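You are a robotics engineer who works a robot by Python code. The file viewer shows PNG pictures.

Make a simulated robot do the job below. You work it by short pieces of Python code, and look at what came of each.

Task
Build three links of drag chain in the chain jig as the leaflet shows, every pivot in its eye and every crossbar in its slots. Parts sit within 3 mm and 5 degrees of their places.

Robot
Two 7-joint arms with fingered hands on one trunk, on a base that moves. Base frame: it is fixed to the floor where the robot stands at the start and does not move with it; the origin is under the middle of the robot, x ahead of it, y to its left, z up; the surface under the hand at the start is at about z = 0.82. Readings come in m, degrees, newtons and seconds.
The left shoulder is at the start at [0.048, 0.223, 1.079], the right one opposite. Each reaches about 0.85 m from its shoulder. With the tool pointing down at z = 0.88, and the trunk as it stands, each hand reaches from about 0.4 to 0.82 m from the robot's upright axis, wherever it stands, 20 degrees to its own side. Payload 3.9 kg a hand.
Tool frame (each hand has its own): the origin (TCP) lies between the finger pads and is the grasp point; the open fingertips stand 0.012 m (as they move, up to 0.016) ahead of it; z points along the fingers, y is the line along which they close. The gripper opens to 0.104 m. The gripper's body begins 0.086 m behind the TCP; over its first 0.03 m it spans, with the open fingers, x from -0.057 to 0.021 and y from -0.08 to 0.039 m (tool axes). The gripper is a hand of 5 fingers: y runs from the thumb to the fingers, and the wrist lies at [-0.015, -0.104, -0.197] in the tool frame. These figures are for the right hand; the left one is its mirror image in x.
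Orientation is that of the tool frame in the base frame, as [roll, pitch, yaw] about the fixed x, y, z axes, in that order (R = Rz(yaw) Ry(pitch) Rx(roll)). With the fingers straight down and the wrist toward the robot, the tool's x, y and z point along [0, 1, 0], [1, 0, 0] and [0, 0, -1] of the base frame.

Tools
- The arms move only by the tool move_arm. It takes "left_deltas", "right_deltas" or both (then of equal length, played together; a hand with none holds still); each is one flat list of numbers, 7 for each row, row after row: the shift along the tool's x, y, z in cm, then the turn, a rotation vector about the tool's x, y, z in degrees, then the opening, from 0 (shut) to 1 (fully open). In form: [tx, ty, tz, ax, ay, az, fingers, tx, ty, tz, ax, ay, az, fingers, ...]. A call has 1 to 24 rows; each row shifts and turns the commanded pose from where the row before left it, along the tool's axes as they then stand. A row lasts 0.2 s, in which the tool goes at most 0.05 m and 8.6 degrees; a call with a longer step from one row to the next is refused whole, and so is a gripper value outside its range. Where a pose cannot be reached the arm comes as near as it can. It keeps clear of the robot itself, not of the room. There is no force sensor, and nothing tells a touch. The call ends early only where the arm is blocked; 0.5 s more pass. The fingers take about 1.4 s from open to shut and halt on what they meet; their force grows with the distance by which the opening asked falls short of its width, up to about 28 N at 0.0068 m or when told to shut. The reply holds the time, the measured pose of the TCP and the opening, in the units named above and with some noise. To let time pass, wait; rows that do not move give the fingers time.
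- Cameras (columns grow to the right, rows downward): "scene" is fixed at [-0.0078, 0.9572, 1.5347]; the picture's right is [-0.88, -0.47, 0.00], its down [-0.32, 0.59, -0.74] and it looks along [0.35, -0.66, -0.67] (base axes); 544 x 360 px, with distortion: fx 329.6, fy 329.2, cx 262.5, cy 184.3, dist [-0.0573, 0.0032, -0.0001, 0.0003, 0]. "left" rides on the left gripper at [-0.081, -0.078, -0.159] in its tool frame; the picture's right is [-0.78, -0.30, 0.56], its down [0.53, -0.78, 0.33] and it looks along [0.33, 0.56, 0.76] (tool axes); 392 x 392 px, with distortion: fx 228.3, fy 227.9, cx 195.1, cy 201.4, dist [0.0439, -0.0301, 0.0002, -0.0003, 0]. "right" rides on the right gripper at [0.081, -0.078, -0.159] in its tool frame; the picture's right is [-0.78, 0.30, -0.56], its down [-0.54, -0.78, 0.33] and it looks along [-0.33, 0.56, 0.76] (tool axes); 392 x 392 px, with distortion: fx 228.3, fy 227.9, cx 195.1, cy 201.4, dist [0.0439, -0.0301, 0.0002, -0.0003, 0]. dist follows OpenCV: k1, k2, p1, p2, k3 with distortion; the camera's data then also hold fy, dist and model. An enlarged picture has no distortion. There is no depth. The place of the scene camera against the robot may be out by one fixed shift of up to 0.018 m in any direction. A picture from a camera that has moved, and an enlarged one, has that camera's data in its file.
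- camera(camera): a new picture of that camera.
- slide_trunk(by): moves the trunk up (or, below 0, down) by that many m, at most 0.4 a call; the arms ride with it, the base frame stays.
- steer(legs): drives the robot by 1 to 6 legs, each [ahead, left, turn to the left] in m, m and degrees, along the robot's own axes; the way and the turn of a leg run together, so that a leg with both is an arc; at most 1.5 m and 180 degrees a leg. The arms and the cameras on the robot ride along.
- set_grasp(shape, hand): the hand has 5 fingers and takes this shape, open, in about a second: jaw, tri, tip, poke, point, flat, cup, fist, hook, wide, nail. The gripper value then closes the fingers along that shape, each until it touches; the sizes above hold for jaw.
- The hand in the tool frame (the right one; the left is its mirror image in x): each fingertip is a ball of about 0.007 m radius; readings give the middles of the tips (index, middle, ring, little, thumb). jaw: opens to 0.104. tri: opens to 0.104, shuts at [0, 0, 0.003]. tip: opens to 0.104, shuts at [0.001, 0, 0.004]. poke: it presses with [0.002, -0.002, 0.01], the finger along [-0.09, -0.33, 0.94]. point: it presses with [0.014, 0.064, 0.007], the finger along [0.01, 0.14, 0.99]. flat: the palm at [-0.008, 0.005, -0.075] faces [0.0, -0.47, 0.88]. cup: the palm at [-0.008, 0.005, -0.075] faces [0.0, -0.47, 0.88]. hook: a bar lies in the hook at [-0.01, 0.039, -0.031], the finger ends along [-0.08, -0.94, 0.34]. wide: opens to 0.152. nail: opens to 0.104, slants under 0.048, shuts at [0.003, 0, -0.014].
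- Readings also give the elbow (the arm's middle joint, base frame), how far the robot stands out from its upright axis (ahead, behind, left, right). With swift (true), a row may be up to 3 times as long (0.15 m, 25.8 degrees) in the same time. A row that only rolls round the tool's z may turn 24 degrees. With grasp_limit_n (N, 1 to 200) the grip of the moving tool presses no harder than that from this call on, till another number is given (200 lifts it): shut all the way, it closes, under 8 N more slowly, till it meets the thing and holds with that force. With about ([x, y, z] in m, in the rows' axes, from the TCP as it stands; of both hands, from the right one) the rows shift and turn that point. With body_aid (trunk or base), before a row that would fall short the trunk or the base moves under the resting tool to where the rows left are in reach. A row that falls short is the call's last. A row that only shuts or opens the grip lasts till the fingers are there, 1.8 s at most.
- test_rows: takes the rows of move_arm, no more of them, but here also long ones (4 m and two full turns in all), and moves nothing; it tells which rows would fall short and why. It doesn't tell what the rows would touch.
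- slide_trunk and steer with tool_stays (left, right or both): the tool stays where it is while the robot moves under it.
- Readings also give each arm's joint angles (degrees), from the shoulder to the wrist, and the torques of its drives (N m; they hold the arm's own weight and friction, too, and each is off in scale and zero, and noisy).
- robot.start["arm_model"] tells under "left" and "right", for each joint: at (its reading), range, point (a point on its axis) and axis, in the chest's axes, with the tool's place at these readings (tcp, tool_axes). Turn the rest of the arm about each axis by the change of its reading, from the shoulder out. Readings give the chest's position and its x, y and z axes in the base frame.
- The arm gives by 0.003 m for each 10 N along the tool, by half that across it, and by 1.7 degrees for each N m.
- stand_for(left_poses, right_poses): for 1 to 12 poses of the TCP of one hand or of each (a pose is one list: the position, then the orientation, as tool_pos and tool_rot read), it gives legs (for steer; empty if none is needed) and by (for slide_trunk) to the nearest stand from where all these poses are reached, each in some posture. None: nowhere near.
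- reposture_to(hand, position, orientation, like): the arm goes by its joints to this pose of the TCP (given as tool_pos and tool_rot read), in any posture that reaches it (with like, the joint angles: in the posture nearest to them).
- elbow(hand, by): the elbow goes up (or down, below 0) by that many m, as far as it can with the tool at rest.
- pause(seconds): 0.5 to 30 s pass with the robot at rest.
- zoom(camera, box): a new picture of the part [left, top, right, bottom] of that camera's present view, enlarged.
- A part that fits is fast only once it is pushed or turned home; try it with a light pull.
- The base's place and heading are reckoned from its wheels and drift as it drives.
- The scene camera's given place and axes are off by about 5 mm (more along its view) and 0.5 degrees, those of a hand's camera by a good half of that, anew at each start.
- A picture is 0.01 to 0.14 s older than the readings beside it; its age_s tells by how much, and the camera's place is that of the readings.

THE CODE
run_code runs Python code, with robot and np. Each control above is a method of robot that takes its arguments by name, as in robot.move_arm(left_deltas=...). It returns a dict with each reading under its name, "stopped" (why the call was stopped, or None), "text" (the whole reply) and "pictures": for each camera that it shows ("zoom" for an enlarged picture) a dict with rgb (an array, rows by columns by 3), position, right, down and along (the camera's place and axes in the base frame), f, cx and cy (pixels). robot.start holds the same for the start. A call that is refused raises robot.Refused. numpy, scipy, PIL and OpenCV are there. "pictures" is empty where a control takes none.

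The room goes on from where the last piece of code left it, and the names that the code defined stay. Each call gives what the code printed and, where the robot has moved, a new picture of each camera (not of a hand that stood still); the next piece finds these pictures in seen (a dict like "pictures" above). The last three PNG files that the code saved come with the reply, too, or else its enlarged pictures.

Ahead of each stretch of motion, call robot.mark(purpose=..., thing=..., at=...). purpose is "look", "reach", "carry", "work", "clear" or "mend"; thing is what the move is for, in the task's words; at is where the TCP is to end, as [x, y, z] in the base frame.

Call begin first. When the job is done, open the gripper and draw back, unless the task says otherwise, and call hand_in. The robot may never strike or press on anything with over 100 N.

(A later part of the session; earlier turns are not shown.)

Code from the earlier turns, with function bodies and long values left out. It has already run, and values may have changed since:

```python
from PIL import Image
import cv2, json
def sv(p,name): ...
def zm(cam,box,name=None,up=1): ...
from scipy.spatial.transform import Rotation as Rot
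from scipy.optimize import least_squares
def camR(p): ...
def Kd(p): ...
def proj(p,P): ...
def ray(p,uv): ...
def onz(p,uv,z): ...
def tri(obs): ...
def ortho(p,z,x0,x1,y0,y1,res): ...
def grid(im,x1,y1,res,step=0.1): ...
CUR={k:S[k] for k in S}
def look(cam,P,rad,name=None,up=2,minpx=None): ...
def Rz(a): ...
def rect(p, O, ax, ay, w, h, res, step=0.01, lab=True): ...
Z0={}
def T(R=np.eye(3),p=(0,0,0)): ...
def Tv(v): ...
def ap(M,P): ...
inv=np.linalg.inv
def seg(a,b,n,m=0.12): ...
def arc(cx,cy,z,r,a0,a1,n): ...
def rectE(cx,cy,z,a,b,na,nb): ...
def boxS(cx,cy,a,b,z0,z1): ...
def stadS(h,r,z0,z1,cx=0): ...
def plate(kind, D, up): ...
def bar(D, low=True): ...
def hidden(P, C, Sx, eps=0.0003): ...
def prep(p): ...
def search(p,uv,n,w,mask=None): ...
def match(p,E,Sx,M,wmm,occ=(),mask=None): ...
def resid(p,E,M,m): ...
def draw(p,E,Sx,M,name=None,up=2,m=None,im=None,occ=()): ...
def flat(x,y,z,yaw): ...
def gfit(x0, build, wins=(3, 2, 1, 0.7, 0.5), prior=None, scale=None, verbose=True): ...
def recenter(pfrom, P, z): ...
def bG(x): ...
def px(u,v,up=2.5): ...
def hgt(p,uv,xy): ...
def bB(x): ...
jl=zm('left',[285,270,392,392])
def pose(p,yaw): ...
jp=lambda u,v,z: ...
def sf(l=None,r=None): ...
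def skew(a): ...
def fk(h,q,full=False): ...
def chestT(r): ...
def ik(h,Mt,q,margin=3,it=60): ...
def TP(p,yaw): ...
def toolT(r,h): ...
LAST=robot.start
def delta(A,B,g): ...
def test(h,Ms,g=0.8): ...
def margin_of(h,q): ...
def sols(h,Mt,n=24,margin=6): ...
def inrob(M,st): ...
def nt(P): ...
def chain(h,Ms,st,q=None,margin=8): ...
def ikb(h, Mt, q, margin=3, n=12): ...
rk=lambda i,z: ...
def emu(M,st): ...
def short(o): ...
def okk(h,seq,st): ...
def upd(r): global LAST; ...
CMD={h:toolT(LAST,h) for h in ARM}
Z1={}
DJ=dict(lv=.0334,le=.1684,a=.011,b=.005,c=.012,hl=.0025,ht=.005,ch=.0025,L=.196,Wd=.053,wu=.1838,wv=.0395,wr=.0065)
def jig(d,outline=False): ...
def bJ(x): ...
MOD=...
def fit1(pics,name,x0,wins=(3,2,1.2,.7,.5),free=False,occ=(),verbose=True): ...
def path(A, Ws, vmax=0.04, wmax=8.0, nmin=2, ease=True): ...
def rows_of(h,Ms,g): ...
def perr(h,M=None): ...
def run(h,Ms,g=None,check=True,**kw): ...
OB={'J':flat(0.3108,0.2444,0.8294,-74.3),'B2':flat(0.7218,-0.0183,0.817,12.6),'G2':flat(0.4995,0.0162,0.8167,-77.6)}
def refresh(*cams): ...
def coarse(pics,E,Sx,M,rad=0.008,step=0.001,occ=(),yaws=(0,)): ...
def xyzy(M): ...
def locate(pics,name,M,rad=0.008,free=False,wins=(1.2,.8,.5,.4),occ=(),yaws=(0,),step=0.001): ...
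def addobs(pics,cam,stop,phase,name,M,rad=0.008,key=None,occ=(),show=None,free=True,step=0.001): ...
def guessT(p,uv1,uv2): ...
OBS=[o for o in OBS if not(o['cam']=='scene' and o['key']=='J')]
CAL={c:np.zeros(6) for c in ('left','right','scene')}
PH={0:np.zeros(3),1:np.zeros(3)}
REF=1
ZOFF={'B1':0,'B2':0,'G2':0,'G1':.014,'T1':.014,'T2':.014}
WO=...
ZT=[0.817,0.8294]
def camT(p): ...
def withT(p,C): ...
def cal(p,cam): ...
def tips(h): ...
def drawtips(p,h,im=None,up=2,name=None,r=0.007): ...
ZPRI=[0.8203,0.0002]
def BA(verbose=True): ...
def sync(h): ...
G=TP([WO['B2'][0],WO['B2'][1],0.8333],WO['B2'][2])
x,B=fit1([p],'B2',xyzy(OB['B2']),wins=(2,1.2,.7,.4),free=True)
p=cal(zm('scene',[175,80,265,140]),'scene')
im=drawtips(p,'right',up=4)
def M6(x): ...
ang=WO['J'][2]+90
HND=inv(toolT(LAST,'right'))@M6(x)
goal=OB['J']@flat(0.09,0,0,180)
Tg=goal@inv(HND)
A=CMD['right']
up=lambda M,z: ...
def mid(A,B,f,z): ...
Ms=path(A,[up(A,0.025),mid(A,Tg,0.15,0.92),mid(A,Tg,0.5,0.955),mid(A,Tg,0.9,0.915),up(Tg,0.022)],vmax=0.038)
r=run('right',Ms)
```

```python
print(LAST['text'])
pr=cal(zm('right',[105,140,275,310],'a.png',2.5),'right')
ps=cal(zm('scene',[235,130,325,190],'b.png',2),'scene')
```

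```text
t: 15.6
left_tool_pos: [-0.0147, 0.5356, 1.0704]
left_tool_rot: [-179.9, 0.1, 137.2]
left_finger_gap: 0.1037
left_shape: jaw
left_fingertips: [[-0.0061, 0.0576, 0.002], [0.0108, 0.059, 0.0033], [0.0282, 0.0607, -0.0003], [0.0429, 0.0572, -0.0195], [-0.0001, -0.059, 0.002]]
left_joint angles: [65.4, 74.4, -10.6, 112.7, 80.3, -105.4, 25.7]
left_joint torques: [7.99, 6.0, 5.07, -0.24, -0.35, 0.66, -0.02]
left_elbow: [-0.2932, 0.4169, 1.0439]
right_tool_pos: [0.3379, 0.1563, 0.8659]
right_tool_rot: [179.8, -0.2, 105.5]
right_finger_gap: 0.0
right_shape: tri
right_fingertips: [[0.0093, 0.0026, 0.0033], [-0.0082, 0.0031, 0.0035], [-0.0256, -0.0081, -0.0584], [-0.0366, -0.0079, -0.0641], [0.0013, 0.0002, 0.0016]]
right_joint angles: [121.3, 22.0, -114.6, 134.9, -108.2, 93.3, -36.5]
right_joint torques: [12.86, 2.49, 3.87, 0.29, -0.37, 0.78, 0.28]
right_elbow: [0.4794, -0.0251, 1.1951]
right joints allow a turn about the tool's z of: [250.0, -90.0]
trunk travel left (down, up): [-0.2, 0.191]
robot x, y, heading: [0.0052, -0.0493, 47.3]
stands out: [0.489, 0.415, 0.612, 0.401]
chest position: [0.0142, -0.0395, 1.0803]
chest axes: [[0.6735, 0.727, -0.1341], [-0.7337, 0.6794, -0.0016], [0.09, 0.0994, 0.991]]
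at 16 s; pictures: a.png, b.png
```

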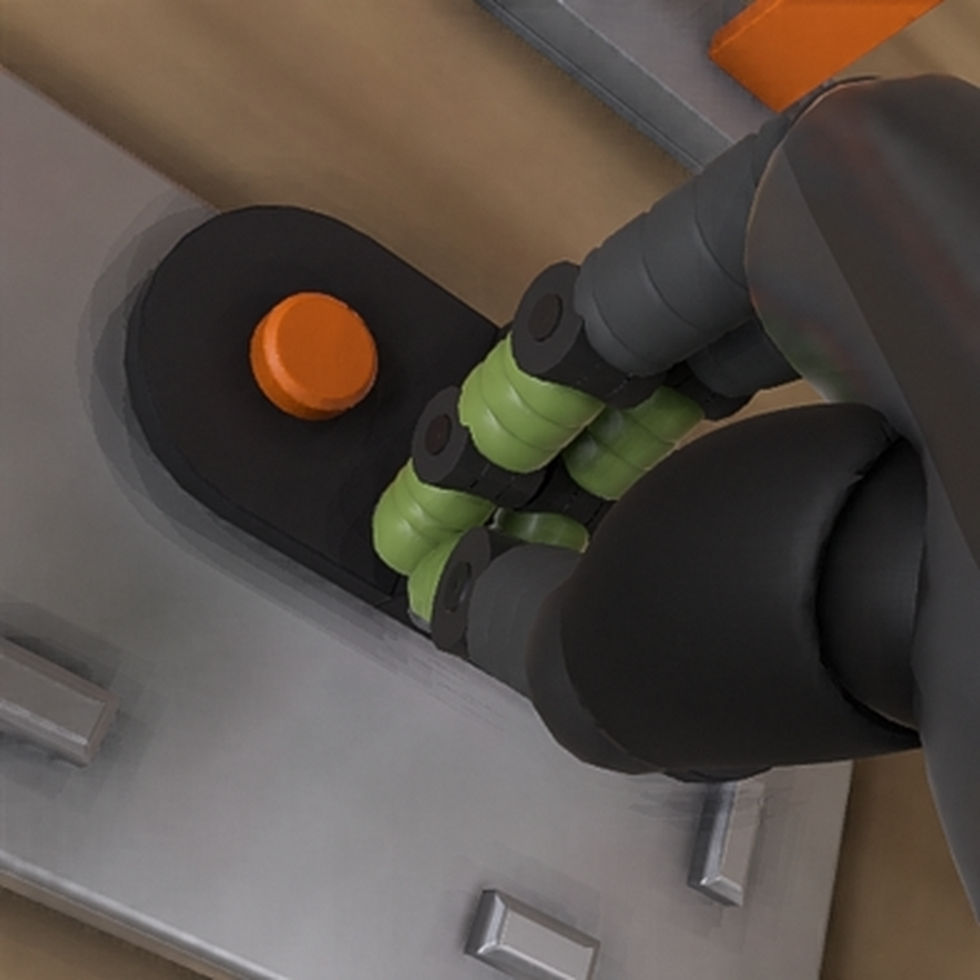

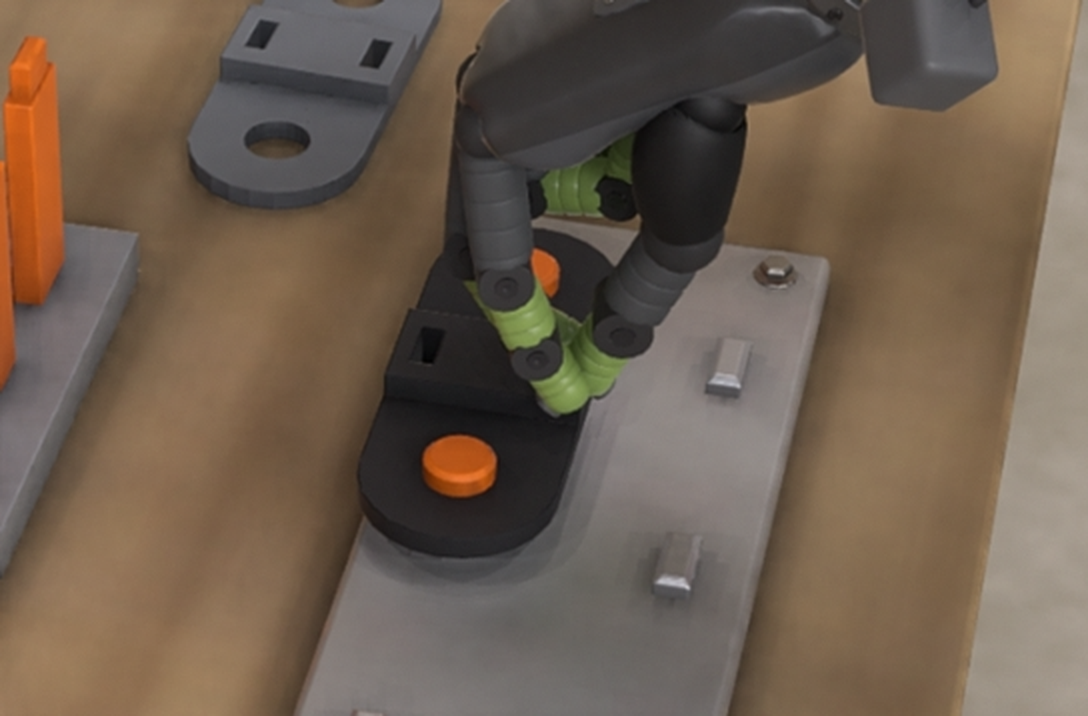

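```python
def rel(M,ref=None):
    ref=OB['J'] if ref is None else ref
    X=inv(ref)@M; e=Rot.from_matrix(X[:3,:3]).as_euler('xyz',degrees=True)
    return np.round(X[:3,3]*1000,2),np.round(e,2)
piv=tri([(pr,px(315,350)),(ps,px(460,457,2))]); print(piv,ap(inv(OB['J']),piv[0]))
M=OB['J']@flat(0.095,0.035,0.006,180)
M=coarse([pr,ps],*MOD['B2'],M,0.012,0.0015,yaws=(-6,-3,0,3,6))
x,B=fit1([pr,ps],'B2',xyzy(M),wins=(3,2,1.2,.7,.4),free=True); Mdrop=M6(x); print(x,rel(Mdrop))
draw(*B[0][:4],'a.png',2.5); draw(*B[1][:4],'b.png',2)
pj=[cal(zm('right',b),'right') for b in ([0,110,125,280],[80,235,260,360])]
im=[draw(p,*MOD['J'],OB['J'],up=2) for p in pj]; Image.fromarray(np.hstack(im)).save('c.png')
```

```text
(array([0.3572, 0.1933, 0.8507]), [6.951880141525689e-05, 6.951880141524736e-05]) [0.0569 0.0295 0.018 ]
fit: [(194, 323, np.float64(0.203)), (274, 329, np.float64(0.358))]
[  0.3698   0.1491   0.8377 104.7574   0.0053  -0.007 ] (array([102.92,  29.87,   5.02]), array([  0.3 ,  -0.4 , 179.24]))
at 16 s; pictures: a.png, b.png, c.png
```

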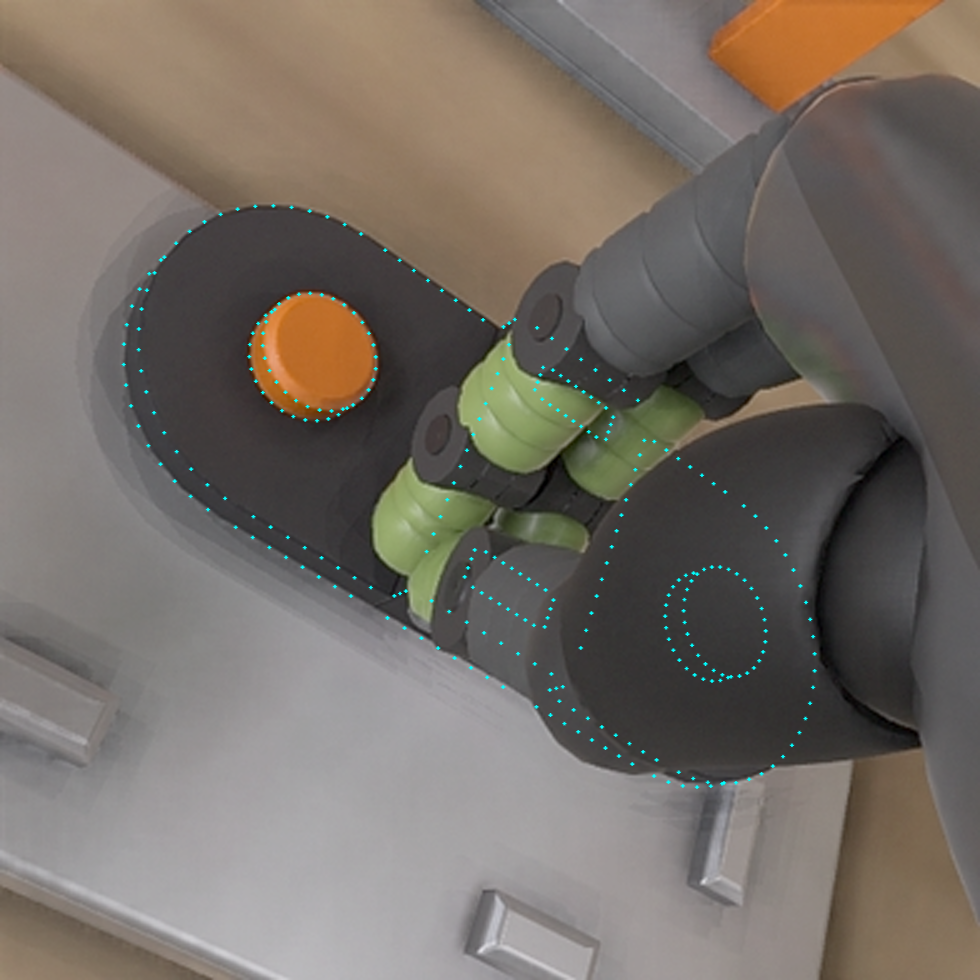

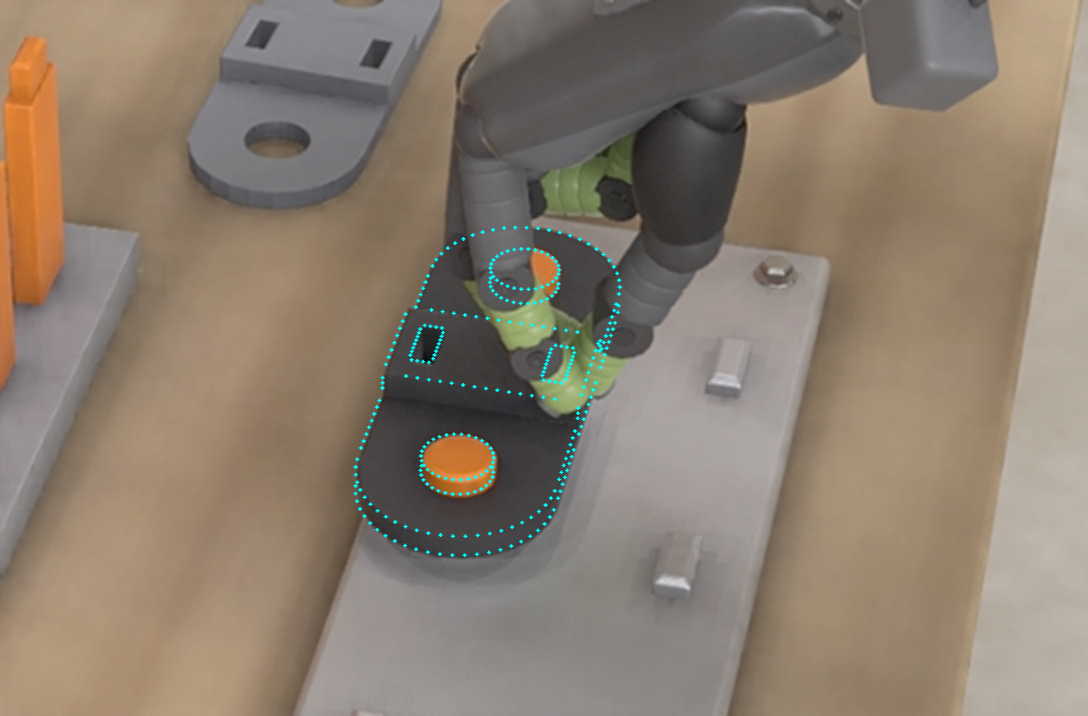

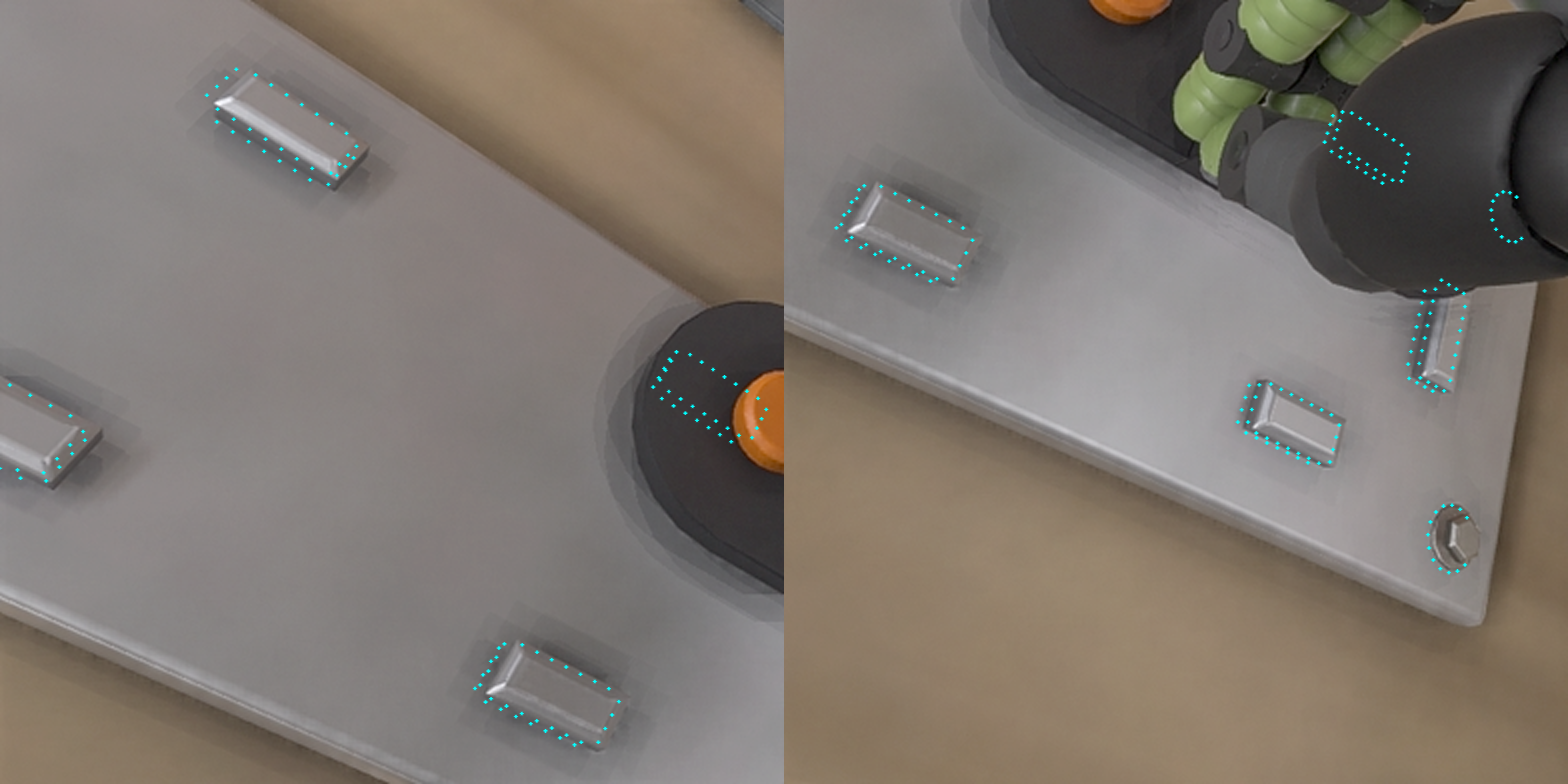

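```python
pj=[cal(zm('right',b),'right') for b in ([0,110,80,225],[75,225,145,295],[165,265,255,355])]
occ=[(Mdrop,MOD['B2'][1])]
M=coarse(pj,*MOD['J'],OB['J'],0.004,0.0005)
keys=['lv','le','a','b','c','hl']
def bJ(x):
    d=dict(DJ); d.update(zip(keys,x[12:])); E,Sx=jig(d)
    return [(p,E,Sx,M6(x[:6]),occ) for p in pj]+[(cal(p,'right'),E,Sx,M6(x[6:12])) for p in Z1['jig']]
x=gfit([*xyzy(M),0,0,*xyzy(OB['J']),0,0]+[DJ[k] for k in keys],bJ,wins=(.8,.6,.5,.4,.3))
print(x[:12].reshape(2,6),dict(zip(keys,np.round(x[12:]*1000,2))),rel(M6(x[:6])),rel(M6(x[6:12])))
B=bJ(x); Image.fromarray(np.hstack([draw(*b[:4],up=2) for b in B[:2]])).save('a.png'); draw(*B[2][:4],'b.png',2.5)
for k in ('G1','B1'):
    p=cal(look('right',OB[k][:3,3],0.06),'right'); xx,B=locate([p],k,OB[k],0.004,free=True); print(rel(M6(xx),OB[k]))
```

```text
fit: [(49, 303, np.float64(0.058)), (31, 303, np.float64(0.044)), (72, 303, np.float64(0.083)), (162, 400, np.float64(0.111)), (113, 400, np.float64(0.063)), (113, 400, np.float64(0.062)), (172, 400, np.float64(0.098))]
[[  0.3145   0.2389   0.8319 -74.4698  -0.0013  -0.0001]
 [  0.3134   0.2403   0.8316 -74.4666  -0.0004  -0.0019]] {'lv': np.float64(33.59), 'le': np.float64(168.47), 'a': np.float64(10.9), 'b': np.float64(4.92), 'c': np.float64(11.94), 'hl': np.float64(4.9)} (array([ 1.65,  0.55, -0.69]), array([-0.07, -0.  ,  0.01])) (array([-0.07, -0.13, -1.06]), array([-0.02, -0.11,  0.01]))
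fit: [(268, 268, np.float64(0.107))]
G1 [  0.7553   0.2689   0.8345 -74.6541   0.0017  -0.0009]
(array([1.66, 0.65, 0.19]), array([ 0.1 , -0.05,  0.14]))
fit: [(312, 324, np.float64(0.107))]
B1 [ 0.7465  0.0916  0.8205 16.2115 -0.0008 -0.002 ]
(array([ 1.31, -2.01,  0.23]), array([-0.05, -0.11,  0.13]))
at 16 s; pictures: a.png, b.png
```

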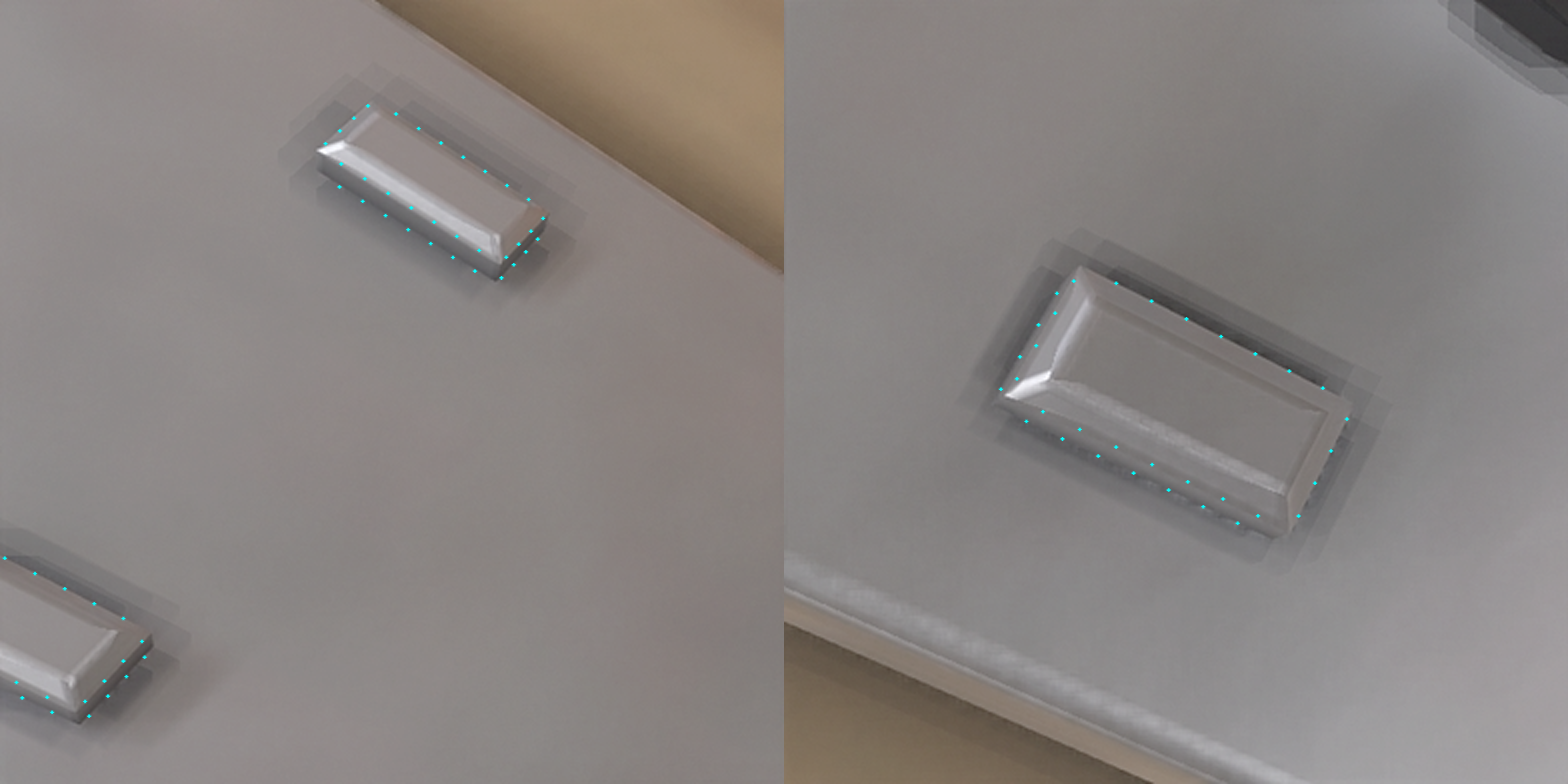

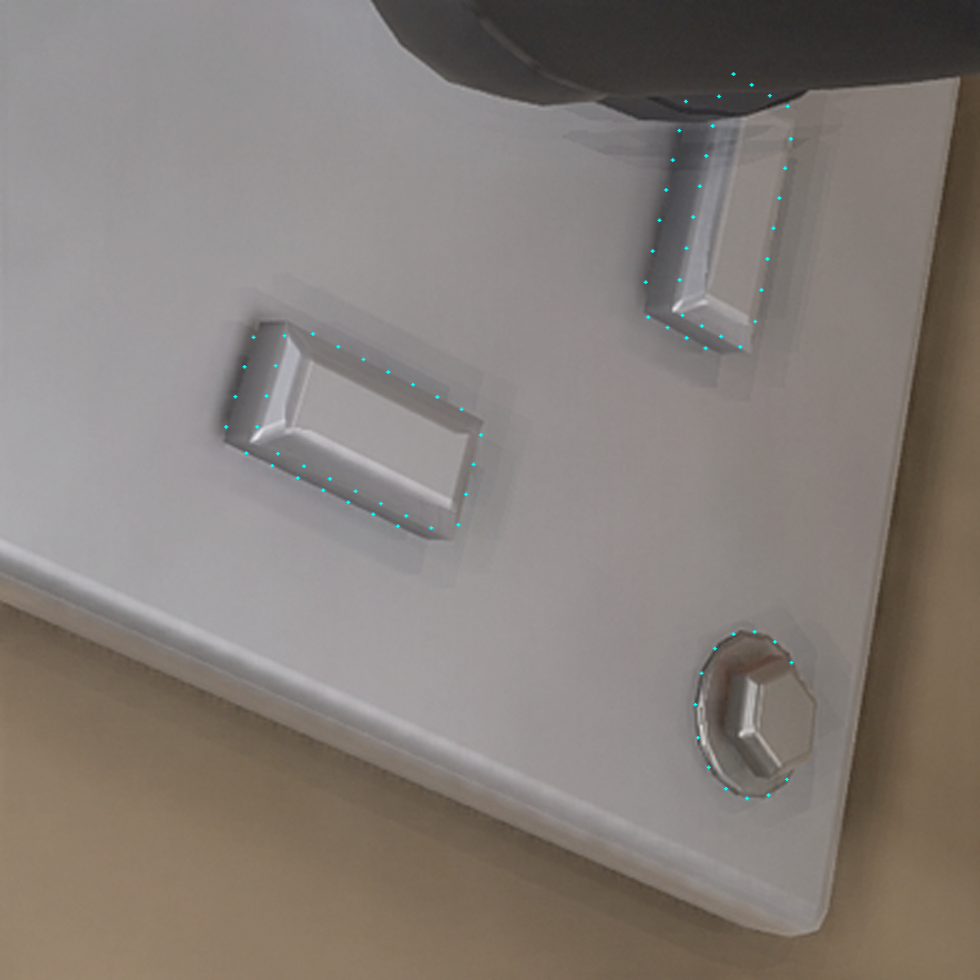

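```python
DJ.update(lv=.03355,le=.1685,a=.0109,b=.00492,c=.01194,hl=.0049); MOD['J']=jig(DJ)
OBS=[o for o in OBS if o['key']!='J']
addobs(Z0['jigR'],'right',0,0,'J',flat(0.3154,0.2431,0.8287,-74.656),0.001,free=False,step=0.0005)
addobs([jl],'left',0,0,'J',flat(0.3148,0.2396,0.8275,-74.33),0.001,free=False,step=0.0005)
addobs([cal(p,'right') for p in Z1['jig']],'right',1,1,'J',M6(x[6:12]),0.0005,step=0.0005)
addobs(pj,'right',3,1,'J',M6(x[:6]),0.0005,occ=occ,step=0.0005)
addobs([cal(p,'scene') for p in Z1['jigS']],'scene',1,1,'J',M6(x[6:12]),0.003,free=False,step=0.0005,show='a.png')
for k in ('G1','B1'):
    addobs([cal(look('right',OB[k][:3,3],0.06),'right')],'right',3,1,k,OB[k],0.003)
BA()
ang=WO['J'][2]+90; eu=Rz(ang)@[0,-1,0]; ev=Rz(ang)@[1,0,0]
pr=cal(pr['raw'],'right'); ps=cal(ps['raw'],'scene')
x,B=fit1([pr,ps],'B2',xyzy(Mdrop),wins=(2,1.2,.7,.4),free=True); Mdrop=M6(x); print(x,rel(Mdrop))
```

```text
fit: [(70, 398, np.float64(0.142))]
J [  0.3155   0.2431   0.8291 -74.6873]
fit: [(130, 421, np.float64(0.163))]
J [  0.3151   0.2393   0.8299 -74.2383]
fit: [(160, 400, np.float64(0.102)), (112, 400, np.float64(0.063)), (110, 400, np.float64(0.059)), (172, 400, np.float64(0.091))]
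J [  0.3134   0.2403   0.8316 -74.4639   0.002   -0.0017]
fit: [(49, 303, np.float64(0.062)), (32, 303, np.float64(0.069)), (72, 303, np.float64(0.076))]
J [  0.3145   0.2388   0.832  -74.4683  -0.0008   0.0004]
fit: [(165, 386, np.float64(0.269)), (193, 386, np.float64(0.164))]
J [  0.313    0.2413   0.8322 -74.453 ]
fit: [(268, 268, np.float64(0.107))]
G1 [  0.7553   0.2689   0.8345 -74.6574   0.0016  -0.0009]
fit: [(312, 324, np.float64(0.108))]
B1 [ 0.7465  0.0916  0.8205 16.213  -0.0009 -0.002 ]
left [-0.04  1.48 -3.83 -1.43 -1.35 -4.93] sd [0.55 0.76 0.59 1.19 0.99 1.23]
right [ 3.98  4.27 -2.72  3.39 -0.76 -2.25] sd [0.23 0.39 0.3  0.77 0.74 1.05]
scene [ 12.5   -5.93  11.99  -1.76  -5.13 -17.04] sd [1.46 0.52 0.5  0.41 1.07 1.  ]
ZT [0.8203 0.8317] [0.0002 0.0003] PH {0: array([ 0.0019, -0.0006,  0.305 ]), 1: array([0., 0., 0.])}
B1 [ 0.7442  0.095  16.4423] [0.25 0.43]
B2 [ 0.724  -0.0223 12.6577] [0.18 0.4 ]
G1 [  0.7526   0.2721 -74.3935] [0.45 0.45]
G2 [  0.5014   0.0119 -77.5186] [0.19 0.19]
J [  0.3122   0.2394 -74.1257] [0.39 0.24]
T1 [  0.3107   0.6589 -74.165 ] [0.91 0.31]
T2 [  0.1742   0.6212 -87.8829] [0.85 0.44]
[('r', 0, 'G2', 0.16), ('r', 0, 'G1', 0.15), ('l', 0, 'G1', 0.13), ('r', 0, 'B1', 0.14), ('l', 0, 'B1', 0.15), ('r', 0, 'B2', 0.14), ('r', 1, 'G2', 0.15), ('r', 2, 'B2', 0.14), ('r', 2, 'B1', 0.12), ('r', 1, 'T1', 0.17), ('l', 1, 'T1', 0.15), ('l', 1, 'T2', 0.14), ('s', 1, 'T1', 0.16), ('s', 1, 'T2', 0.16), ('s', 1, 'B1', 0.19), ('s', 1, 'B2', 0.21), ('r', 0, 'J', 0.16), ('l', 0, 'J', 0.4), ('r', 1, 'J', 0.13), ('r', 1, 'J', 0.12), ('r', 1, 'J', 0.12), ('r', 1, 'J', 0.14), ('r', 3, 'J', 0.1), ('r', 3, 'J', 0.08), ('r', 3, 'J', 0.1), ('s', 1, 'J', 0.27), ('s', 1, 'J', 0.19), ('r', 3, 'G1', 0.13), ('r', 3, 'B1', 0.15)]
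stop noise [[-0.06  0.02 -0.04  0.11 -0.12  0.04]
 [ 0.06 -0.02  0.03 -0.13  0.1  -0.11]
 [ 0.03  0.01  0.03 -0.49  0.14 -0.39]
 [ 0.13  0.02 -0.13 -0.31  1.1   0.25]
 [-0.04  0.05  0.11  0.49 -0.16 -0.51]
 [-0.12 -0.07 -0.02  0.35 -1.09  0.62]]
fit: [(192, 323, np.float64(0.105)), (286, 329, np.float64(0.141))]
[  0.3683   0.1495   0.8387 105.5539  -0.0004  -0.0022] (array([101.75,  29.37,   6.94]), array([ -0.02,  -0.12, 179.68]))
at 16 s; pictures: a.png
```

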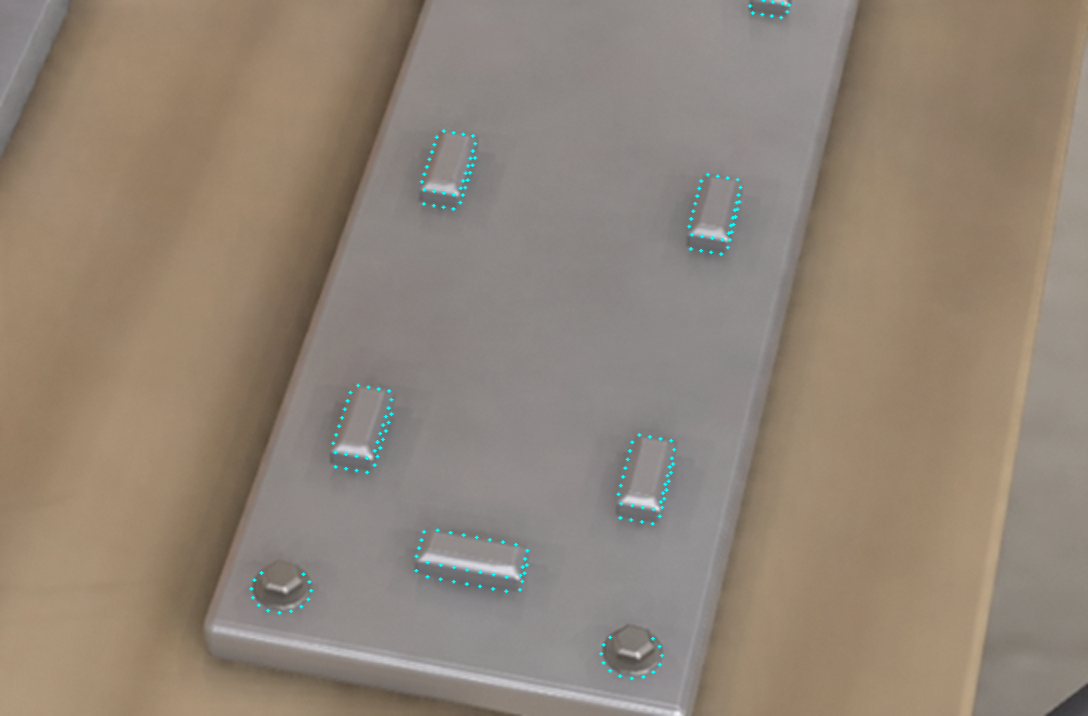

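```python
def toolfor(M,dz,dx=0.0):
    # tool straight down over the part M (x along the part), dz above its origin
    yaw=np.degrees(np.arctan2(M[1,0],M[0,0])); p=M[:3,3]+[0,0,dz]+M[:3,0]*dx
    return TP(p,yaw)
G=toolfor(Mdrop,0.0106)
robot.mark(purpose='mend',thing='first black plate with pivots up',at=[float(v) for v in G[:3,3]])
sync('right'); A=CMD['right']
W1=mid(A,G,0.35,0.872); W2=mid(A,G,0.75,0.874); W3=up(G,0.022)
Ms=[up(A,0.004),W1,W2,mid(A,G,0.95,0.873),W3,up(G,0.014),up(G,0.005),G]
r=run('right',Ms,[0.15,0.3,0.45,0.6,0.7,0.7,0.7,0.7]); print(r['right_fingertips'])
```

```text
t 17.7 stopped None rows 8 pos [0.3685, 0.1486, 0.8492] [179.9, 0.1, 105.7] err(u,v,z) [ 0.9 -0.  -0.1] [ 0.1  -0.1   0.15] gap 0.0711 q [119.6, 27.3, -118.7, 134.9, -114.1, 91.3, -40.3]
[[0.0086, 0.043, 0.0041], [-0.0083, 0.0431, 0.0045], [-0.0249, -0.0069, -0.0554], [-0.0362, -0.0077, -0.0623], [0.0001, -0.045, 0.0029]]
at 18 s; pictures: scene, right
```

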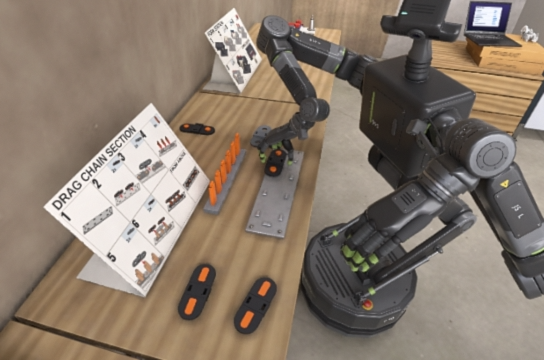

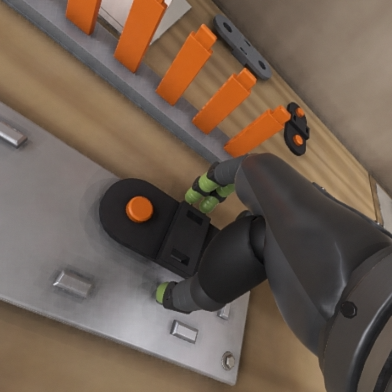

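```python
def scn(P,rad=0.09): return cal(look('scene',P,rad),'scene')
def held(h,name,M,wins=(2,1.2,.7,.4),use_scene=True,show=True,rad=0.075,occ=()):
    refresh(h,'scene')
    pics=[cal(look(h,M[:3,3],rad),h)]+([scn(M[:3,3])] if use_scene else [])
    E,Sx=MOD[name]
    b=lambda x:[(p,E,Sx,M@Tv(x),occ) for p in pics]
    x=gfit(np.zeros(6),b,wins=wins,scale=np.r_[[.001]*3,[.02]*3]); Mo=M@Tv(x)
    Hh=inv(toolT(LAST,h))@Mo
    print('in jig',*rel(Mo),' in hand',np.round(Hh[:3,3]*1000,2),np.round(Rot.from_matrix(Hh[:3,:3]@np.diag([1,-1,-1])).as_rotvec(degrees=True),2))
    if show:
        for p,n,u in zip(pics,'ab',(2.5,2)):
            im=draw(p,E,Sx,Mo,up=u,occ=occ); drawtips(p,h,im,u,n+'.png')
    return Mo,Hh
r=run('right',[CMD['right']],0.0,grasp_limit_n=10); print(r['right_fingertips'])
Mo,HND=held('right','B2',Mdrop)
```

```text
t 19.3 stopped None rows 1 pos [0.3686, 0.1486, 0.8491] [179.9, 0.1, 105.7] err(u,v,z) [ 1.   0.  -0.2] [ 0.1  -0.1   0.15] gap 0.0508 q [119.6, 27.4, -118.7, 134.9, -114.1, 91.3, -40.3]
[[0.0097, 0.0336, 0.0036], [-0.009, 0.0326, 0.0041], [-0.0254, -0.0066, -0.0599], [-0.0351, -0.0069, -0.0658], [0.0002, -0.0328, 0.0026]]
fit: [(209, 318, np.float64(0.208)), (320, 328, np.float64(0.225))]
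in jig [101.64  27.98   6.86] [ -0.46   0.01 179.7 ]  in hand [ 1.09 -1.47 10.53] [-0.36  0.09  0.12]
at 19 s; pictures: scene, right, a.png, b.png
```

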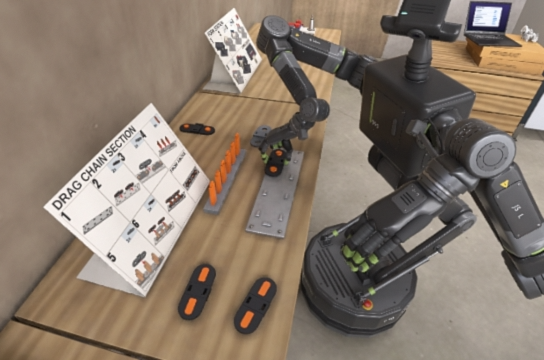

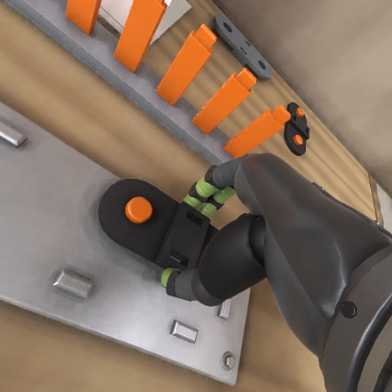

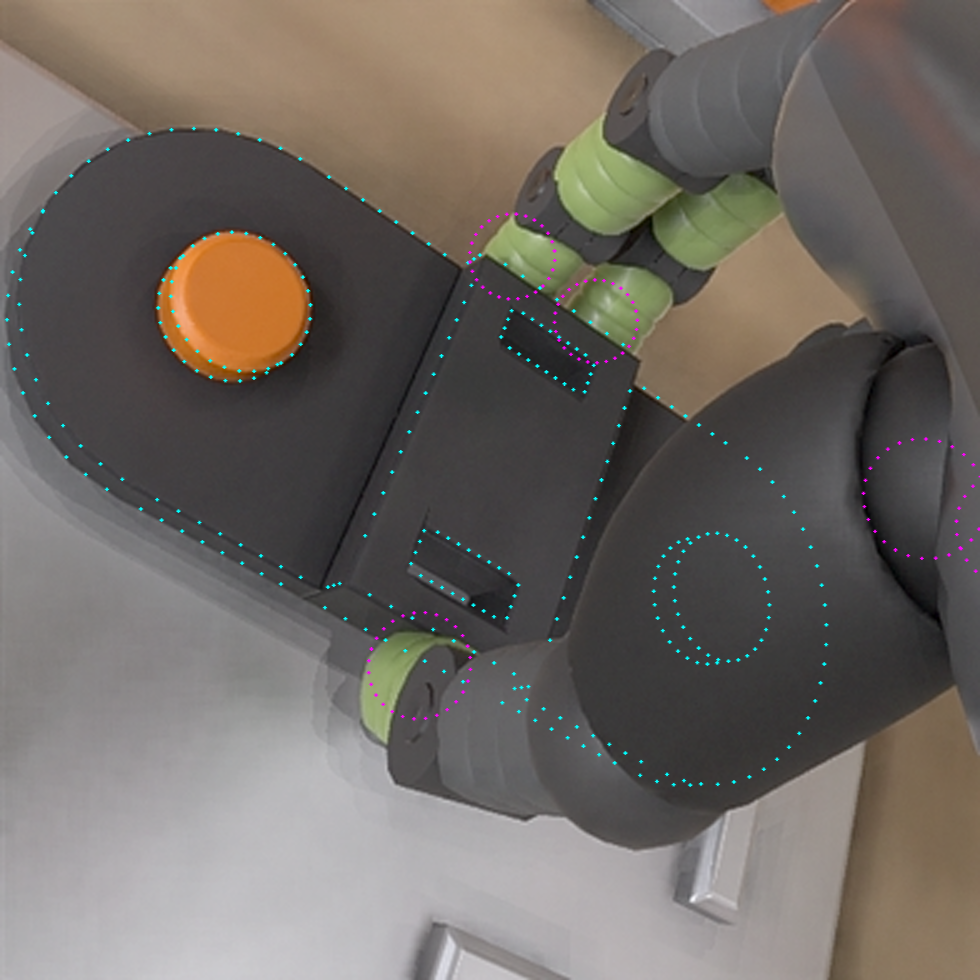

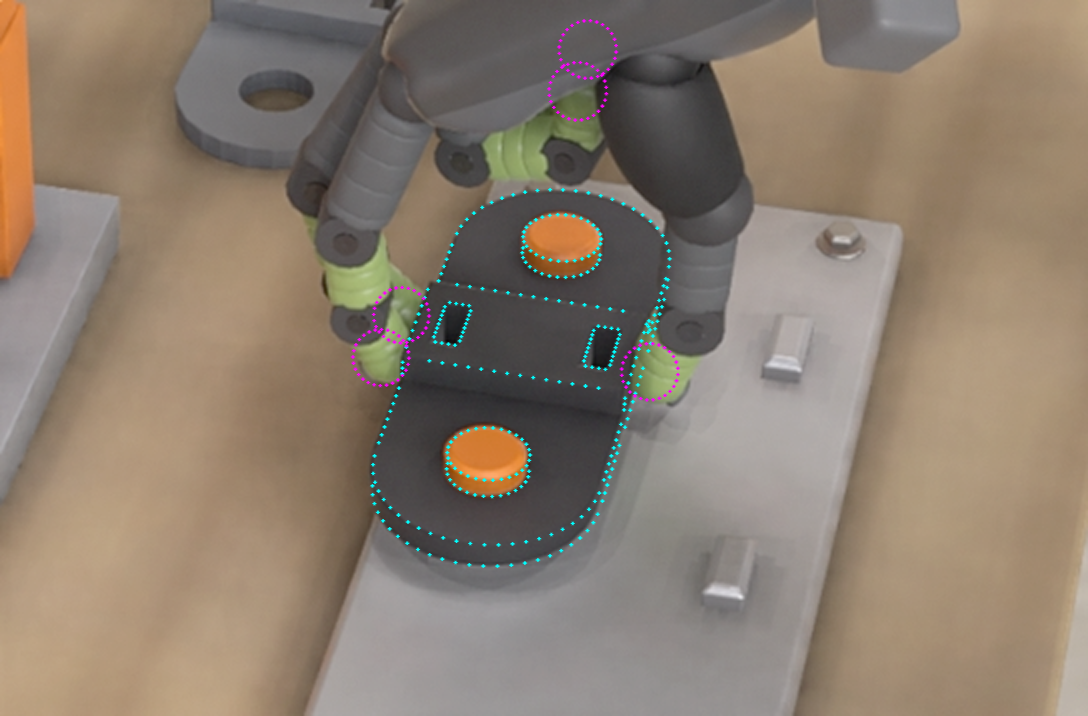

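```python
p=cal(look('right',Mo[:3,3],0.075),'right')
for wins in [(3,2,1.2,.7,.4),(1,.7,.4)]:
    x,B=fit1([p],'B2',np.r_[xyzy(Mo)+[0,0,0.0005,0],0,0],wins=wins,free=True); print(rel(M6(x)))
im=np.clip(255*(p['rgb']/110.)**0.8,0,255).astype(np.uint8); im=cv2.resize(im,None,fx=3,fy=3,interpolation=cv2.INTER_CUBIC)
draw(*B[0][:4],'a.png',3,im=im)
pj=[cal(zm('right',b),'right') for b in ([0,100,60,165],[35,250,110,320],[155,300,250,385])]
xx,B=locate(pj,'J',OB['J'],0.002,free=True,step=0.0005,occ=[(Mo,MOD['B2'][1])]); print(rel(M6(xx)))
```

```text
fit: [(217, 318, np.float64(0.1))]
(array([101.42,  27.2 ,   7.48]), array([ -0.35,  -0.25, 179.3 ]))
fit: [(219, 318, np.float64(0.101))]
(array([101.42,  27.21,   7.48]), array([ -0.34,  -0.25, 179.31]))
fit: [(22, 302, np.float64(0.116)), (30, 302, np.float64(0.047)), (63, 302, np.float64(0.073))]
J [  0.3109   0.2389   0.8334 -74.2422  -0.0161   0.0068]
(array([ 0.05, -1.32,  1.67]), array([-0.92,  0.39, -0.12]))
at 19 s; pictures: a.png
```

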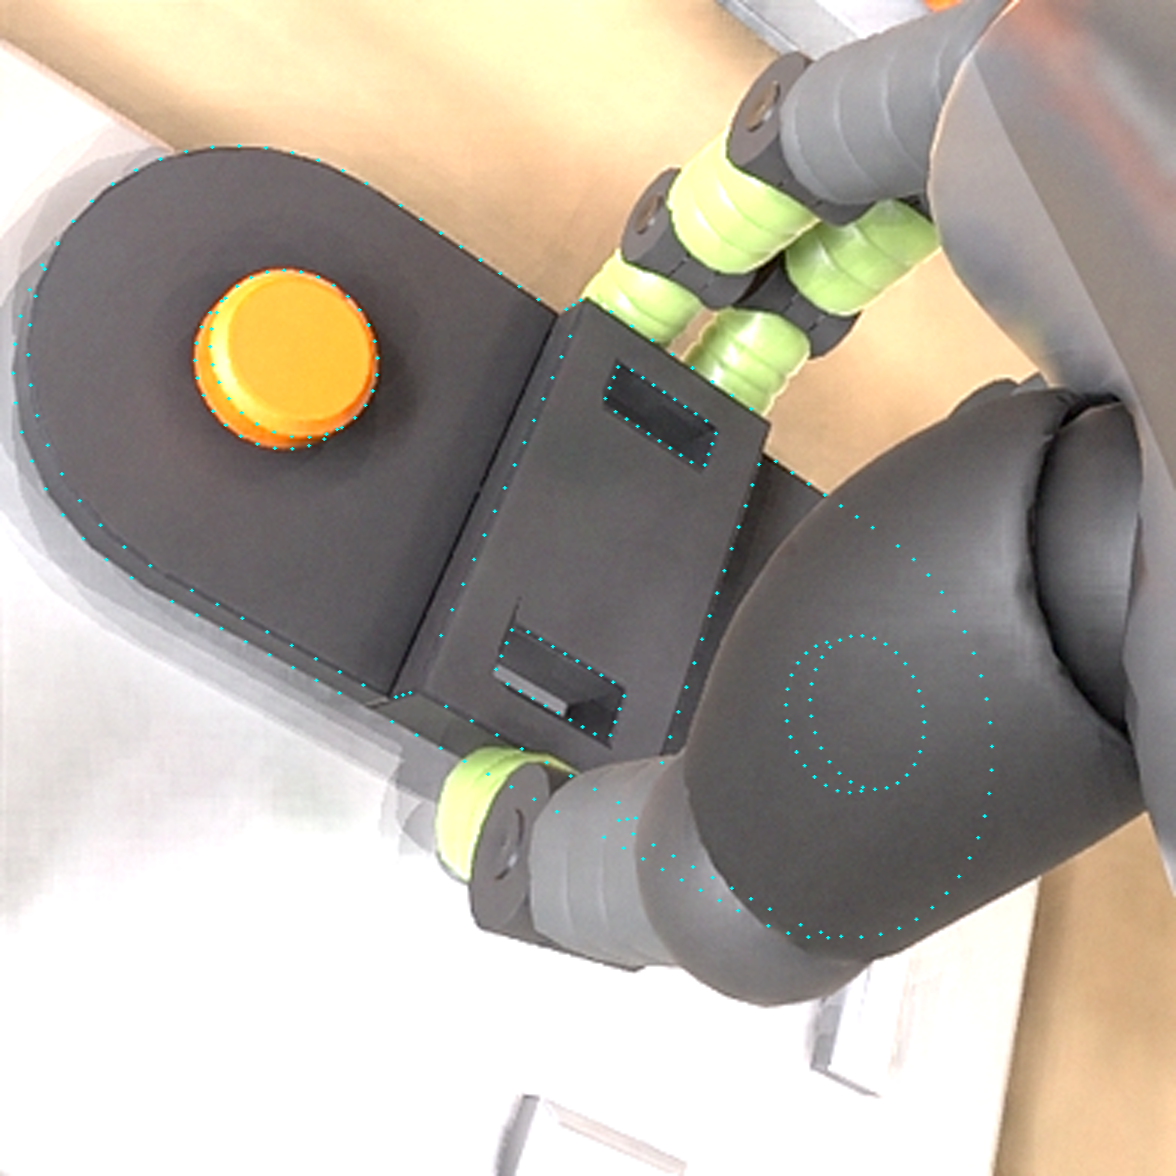

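```python
LUGS=[(u,s*DJ['lv']) for u in (-.135,-.045,.045,.135) for s in (1,-1)]+[(s*DJ['le'],0) for s in (1,-1)]
def inview(h,P,m=14):
    uv=proj(CUR[h],P); 
    if not(m<uv[0]<392-m and m<uv[1]<392-m): return False
    u=uv[0] if h=='right' else 391-uv[0]
    poly=np.array([[235,150],[275,150],[392,225],[392,392],[325,392],[310,345],[265,285],[195,285],[200,240],[235,205]],np.float32)
    return cv2.pointPolygonTest(poly,(float(u),float(uv[1])),False)<0
STATIC={}   # name -> (model name, pose)
def localize(h,extra=(),verbose=True,statics=None):
    refresh(h); B=[]
    occ=[(M,MOD[n][1]) for n,M in list(STATIC.values())+list(extra)]
    for u,v in LUGS:
        P=ap(OB['J'],[u,v,0.004])
        if inview(h,P) and not any(hidden(ap(inv(Mo),P)[None],ap(inv(Mo),CUR[h]['position']),So)[0] for Mo,So in occ):
            E,Sx=MOD['J']; k=(abs(E[:,0]-u)<0.014)&(abs(E[:,1]-v)<0.014)
            B.append((cal(look(h,P,0.022),h),E[k],Sx,OB['J'],occ))
    for k,(n,M) in STATIC.items():
        if statics is not None and k not in statics: continue
        if inview(h,M[:3,3]) or inview(h,ap(M,[0.04,0,0])) or inview(h,ap(M,[-0.04,0,0])):
            o=[(Mo,So) for Mo,So in occ if Mo is not M]
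            B.append((cal(look(h,M[:3,3],0.07),h),*MOD[n],M,o))
    P0=T(p=toolT(LAST,h)[:3,3])
    X=lambda x: P0@Tv(x)@inv(P0)     # true = X * read
    b=lambda x:[(q[0],q[1],q[2],inv(X(x))@q[3],[(inv(X(x))@Mo,So) for Mo,So in q[4]]) for q in B]
    x=gfit(np.zeros(6),b,wins=(1.5,1,.6,.4),prior=lambda x:x/np.r_[[.0008]*3,[.0008]*3],scale=np.r_[[.001]*3,[.005]*3],verbose=verbose)
    print('reading is off by (u,v,z)',np.round([x[:3]@eu*1000,x[:3]@ev*1000,x[2]*1000],2),np.round(np.degrees(x[3:]),2))
    return X(x),b(x)
def held(h,name,M,wins=(2,1.2,.7,.4),use_scene=True,show=True,rad=0.075,loc=True,cen=(0,0,0),quiet=False):
    refresh('scene')
    if loc: X,_=localize(h,[(name,M)],verbose=False)
    else: refresh(h); X=np.eye(4)
    occ=[(Ms,MOD[n][1]) for n,Ms in STATIC.values()]
    p=cal(look(h,ap(M,cen),rad),h); p=withT(p,X@camT(p))
    pics=[p]+([scn(ap(M,cen))] if use_scene else [])
    E,Sx=MOD[name]
    b=lambda x:[(p,E,Sx,M@Tv(x),occ) for p in pics]
    x=gfit(np.zeros(6),b,wins=wins,scale=np.r_[[.001]*3,[.02]*3]); Mo=M@Tv(x)
    Hh=inv(X@toolT(LAST,h))@Mo
    print('in jig',*rel(Mo),' in hand',np.round(Hh[:3,3]*1000,2),np.round(Rot.from_matrix(Hh[:3,:3]@np.diag([1,-1,-1])).as_rotvec(degrees=True),2))
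    if show:
        for p,n,u in zip(pics,'ab',(2.5,2)): draw(p,E,Sx,Mo,n+'.png',up=u,occ=occ)
    return Mo,Hh
Mo,HND=held('right','B2',Mo,show=False)
goal=OB['J']@flat(0.09,0,0,180)
def aim(h,Mo,goal): return goal@inv(Mo)@CMD[h]
Tg=aim('right',Mo,goal); A=CMD['right']
Ms=path(A,[up(A,0.005),up(Tg,0.0125)],vmax=0.012)
r=run('right',Ms); print(r['right_fingertips'])
Mo,HND=held('right','B2',toolT(LAST,'right')@HND)
```

```text
reading is off by (u,v,z) [-0.1  -0.26 -0.16] [-0.01 -0.   -0.  ]
fit: [(214, 318, np.float64(0.209)), (317, 328, np.float64(0.248))]
in jig [101.46  27.75   6.96] [ -0.47   0.03 179.93]  in hand [ 1.17 -1.43 10.27] [-0.37  0.08 -0.11]
t 20.6 stopped None rows 5 pos [0.3377, 0.152, 0.8546] [-179.6, 0.3, 105.7] err(u,v,z) [ 0.7 -1.1 -0.2] [ 0.07 -0.32  0.08] gap 0.0507 q [119.2, 22.4, -115.3, 135.2, -109.9, 93.7, -36.1]
[[0.0097, 0.0336, 0.0036], [-0.0072, 0.0327, 0.0044], [-0.0243, -0.0044, -0.0664], [-0.037, -0.0057, -0.0698], [0.0002, -0.0328, 0.0026]]
reading is off by (u,v,z) [-0.02  0.87  0.19] [-0.01 -0.    0.07]
fit: [(223, 318, np.float64(0.138)), (323, 329, np.float64(0.169))]
in jig [89.63  0.75 13.15] [   0.05    0.44 -179.74]  in hand [ 1.39 -0.69  9.92] [-0.35 -0.13 -0.36]
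at 21 s; pictures: scene, right, a.png, b.png
```

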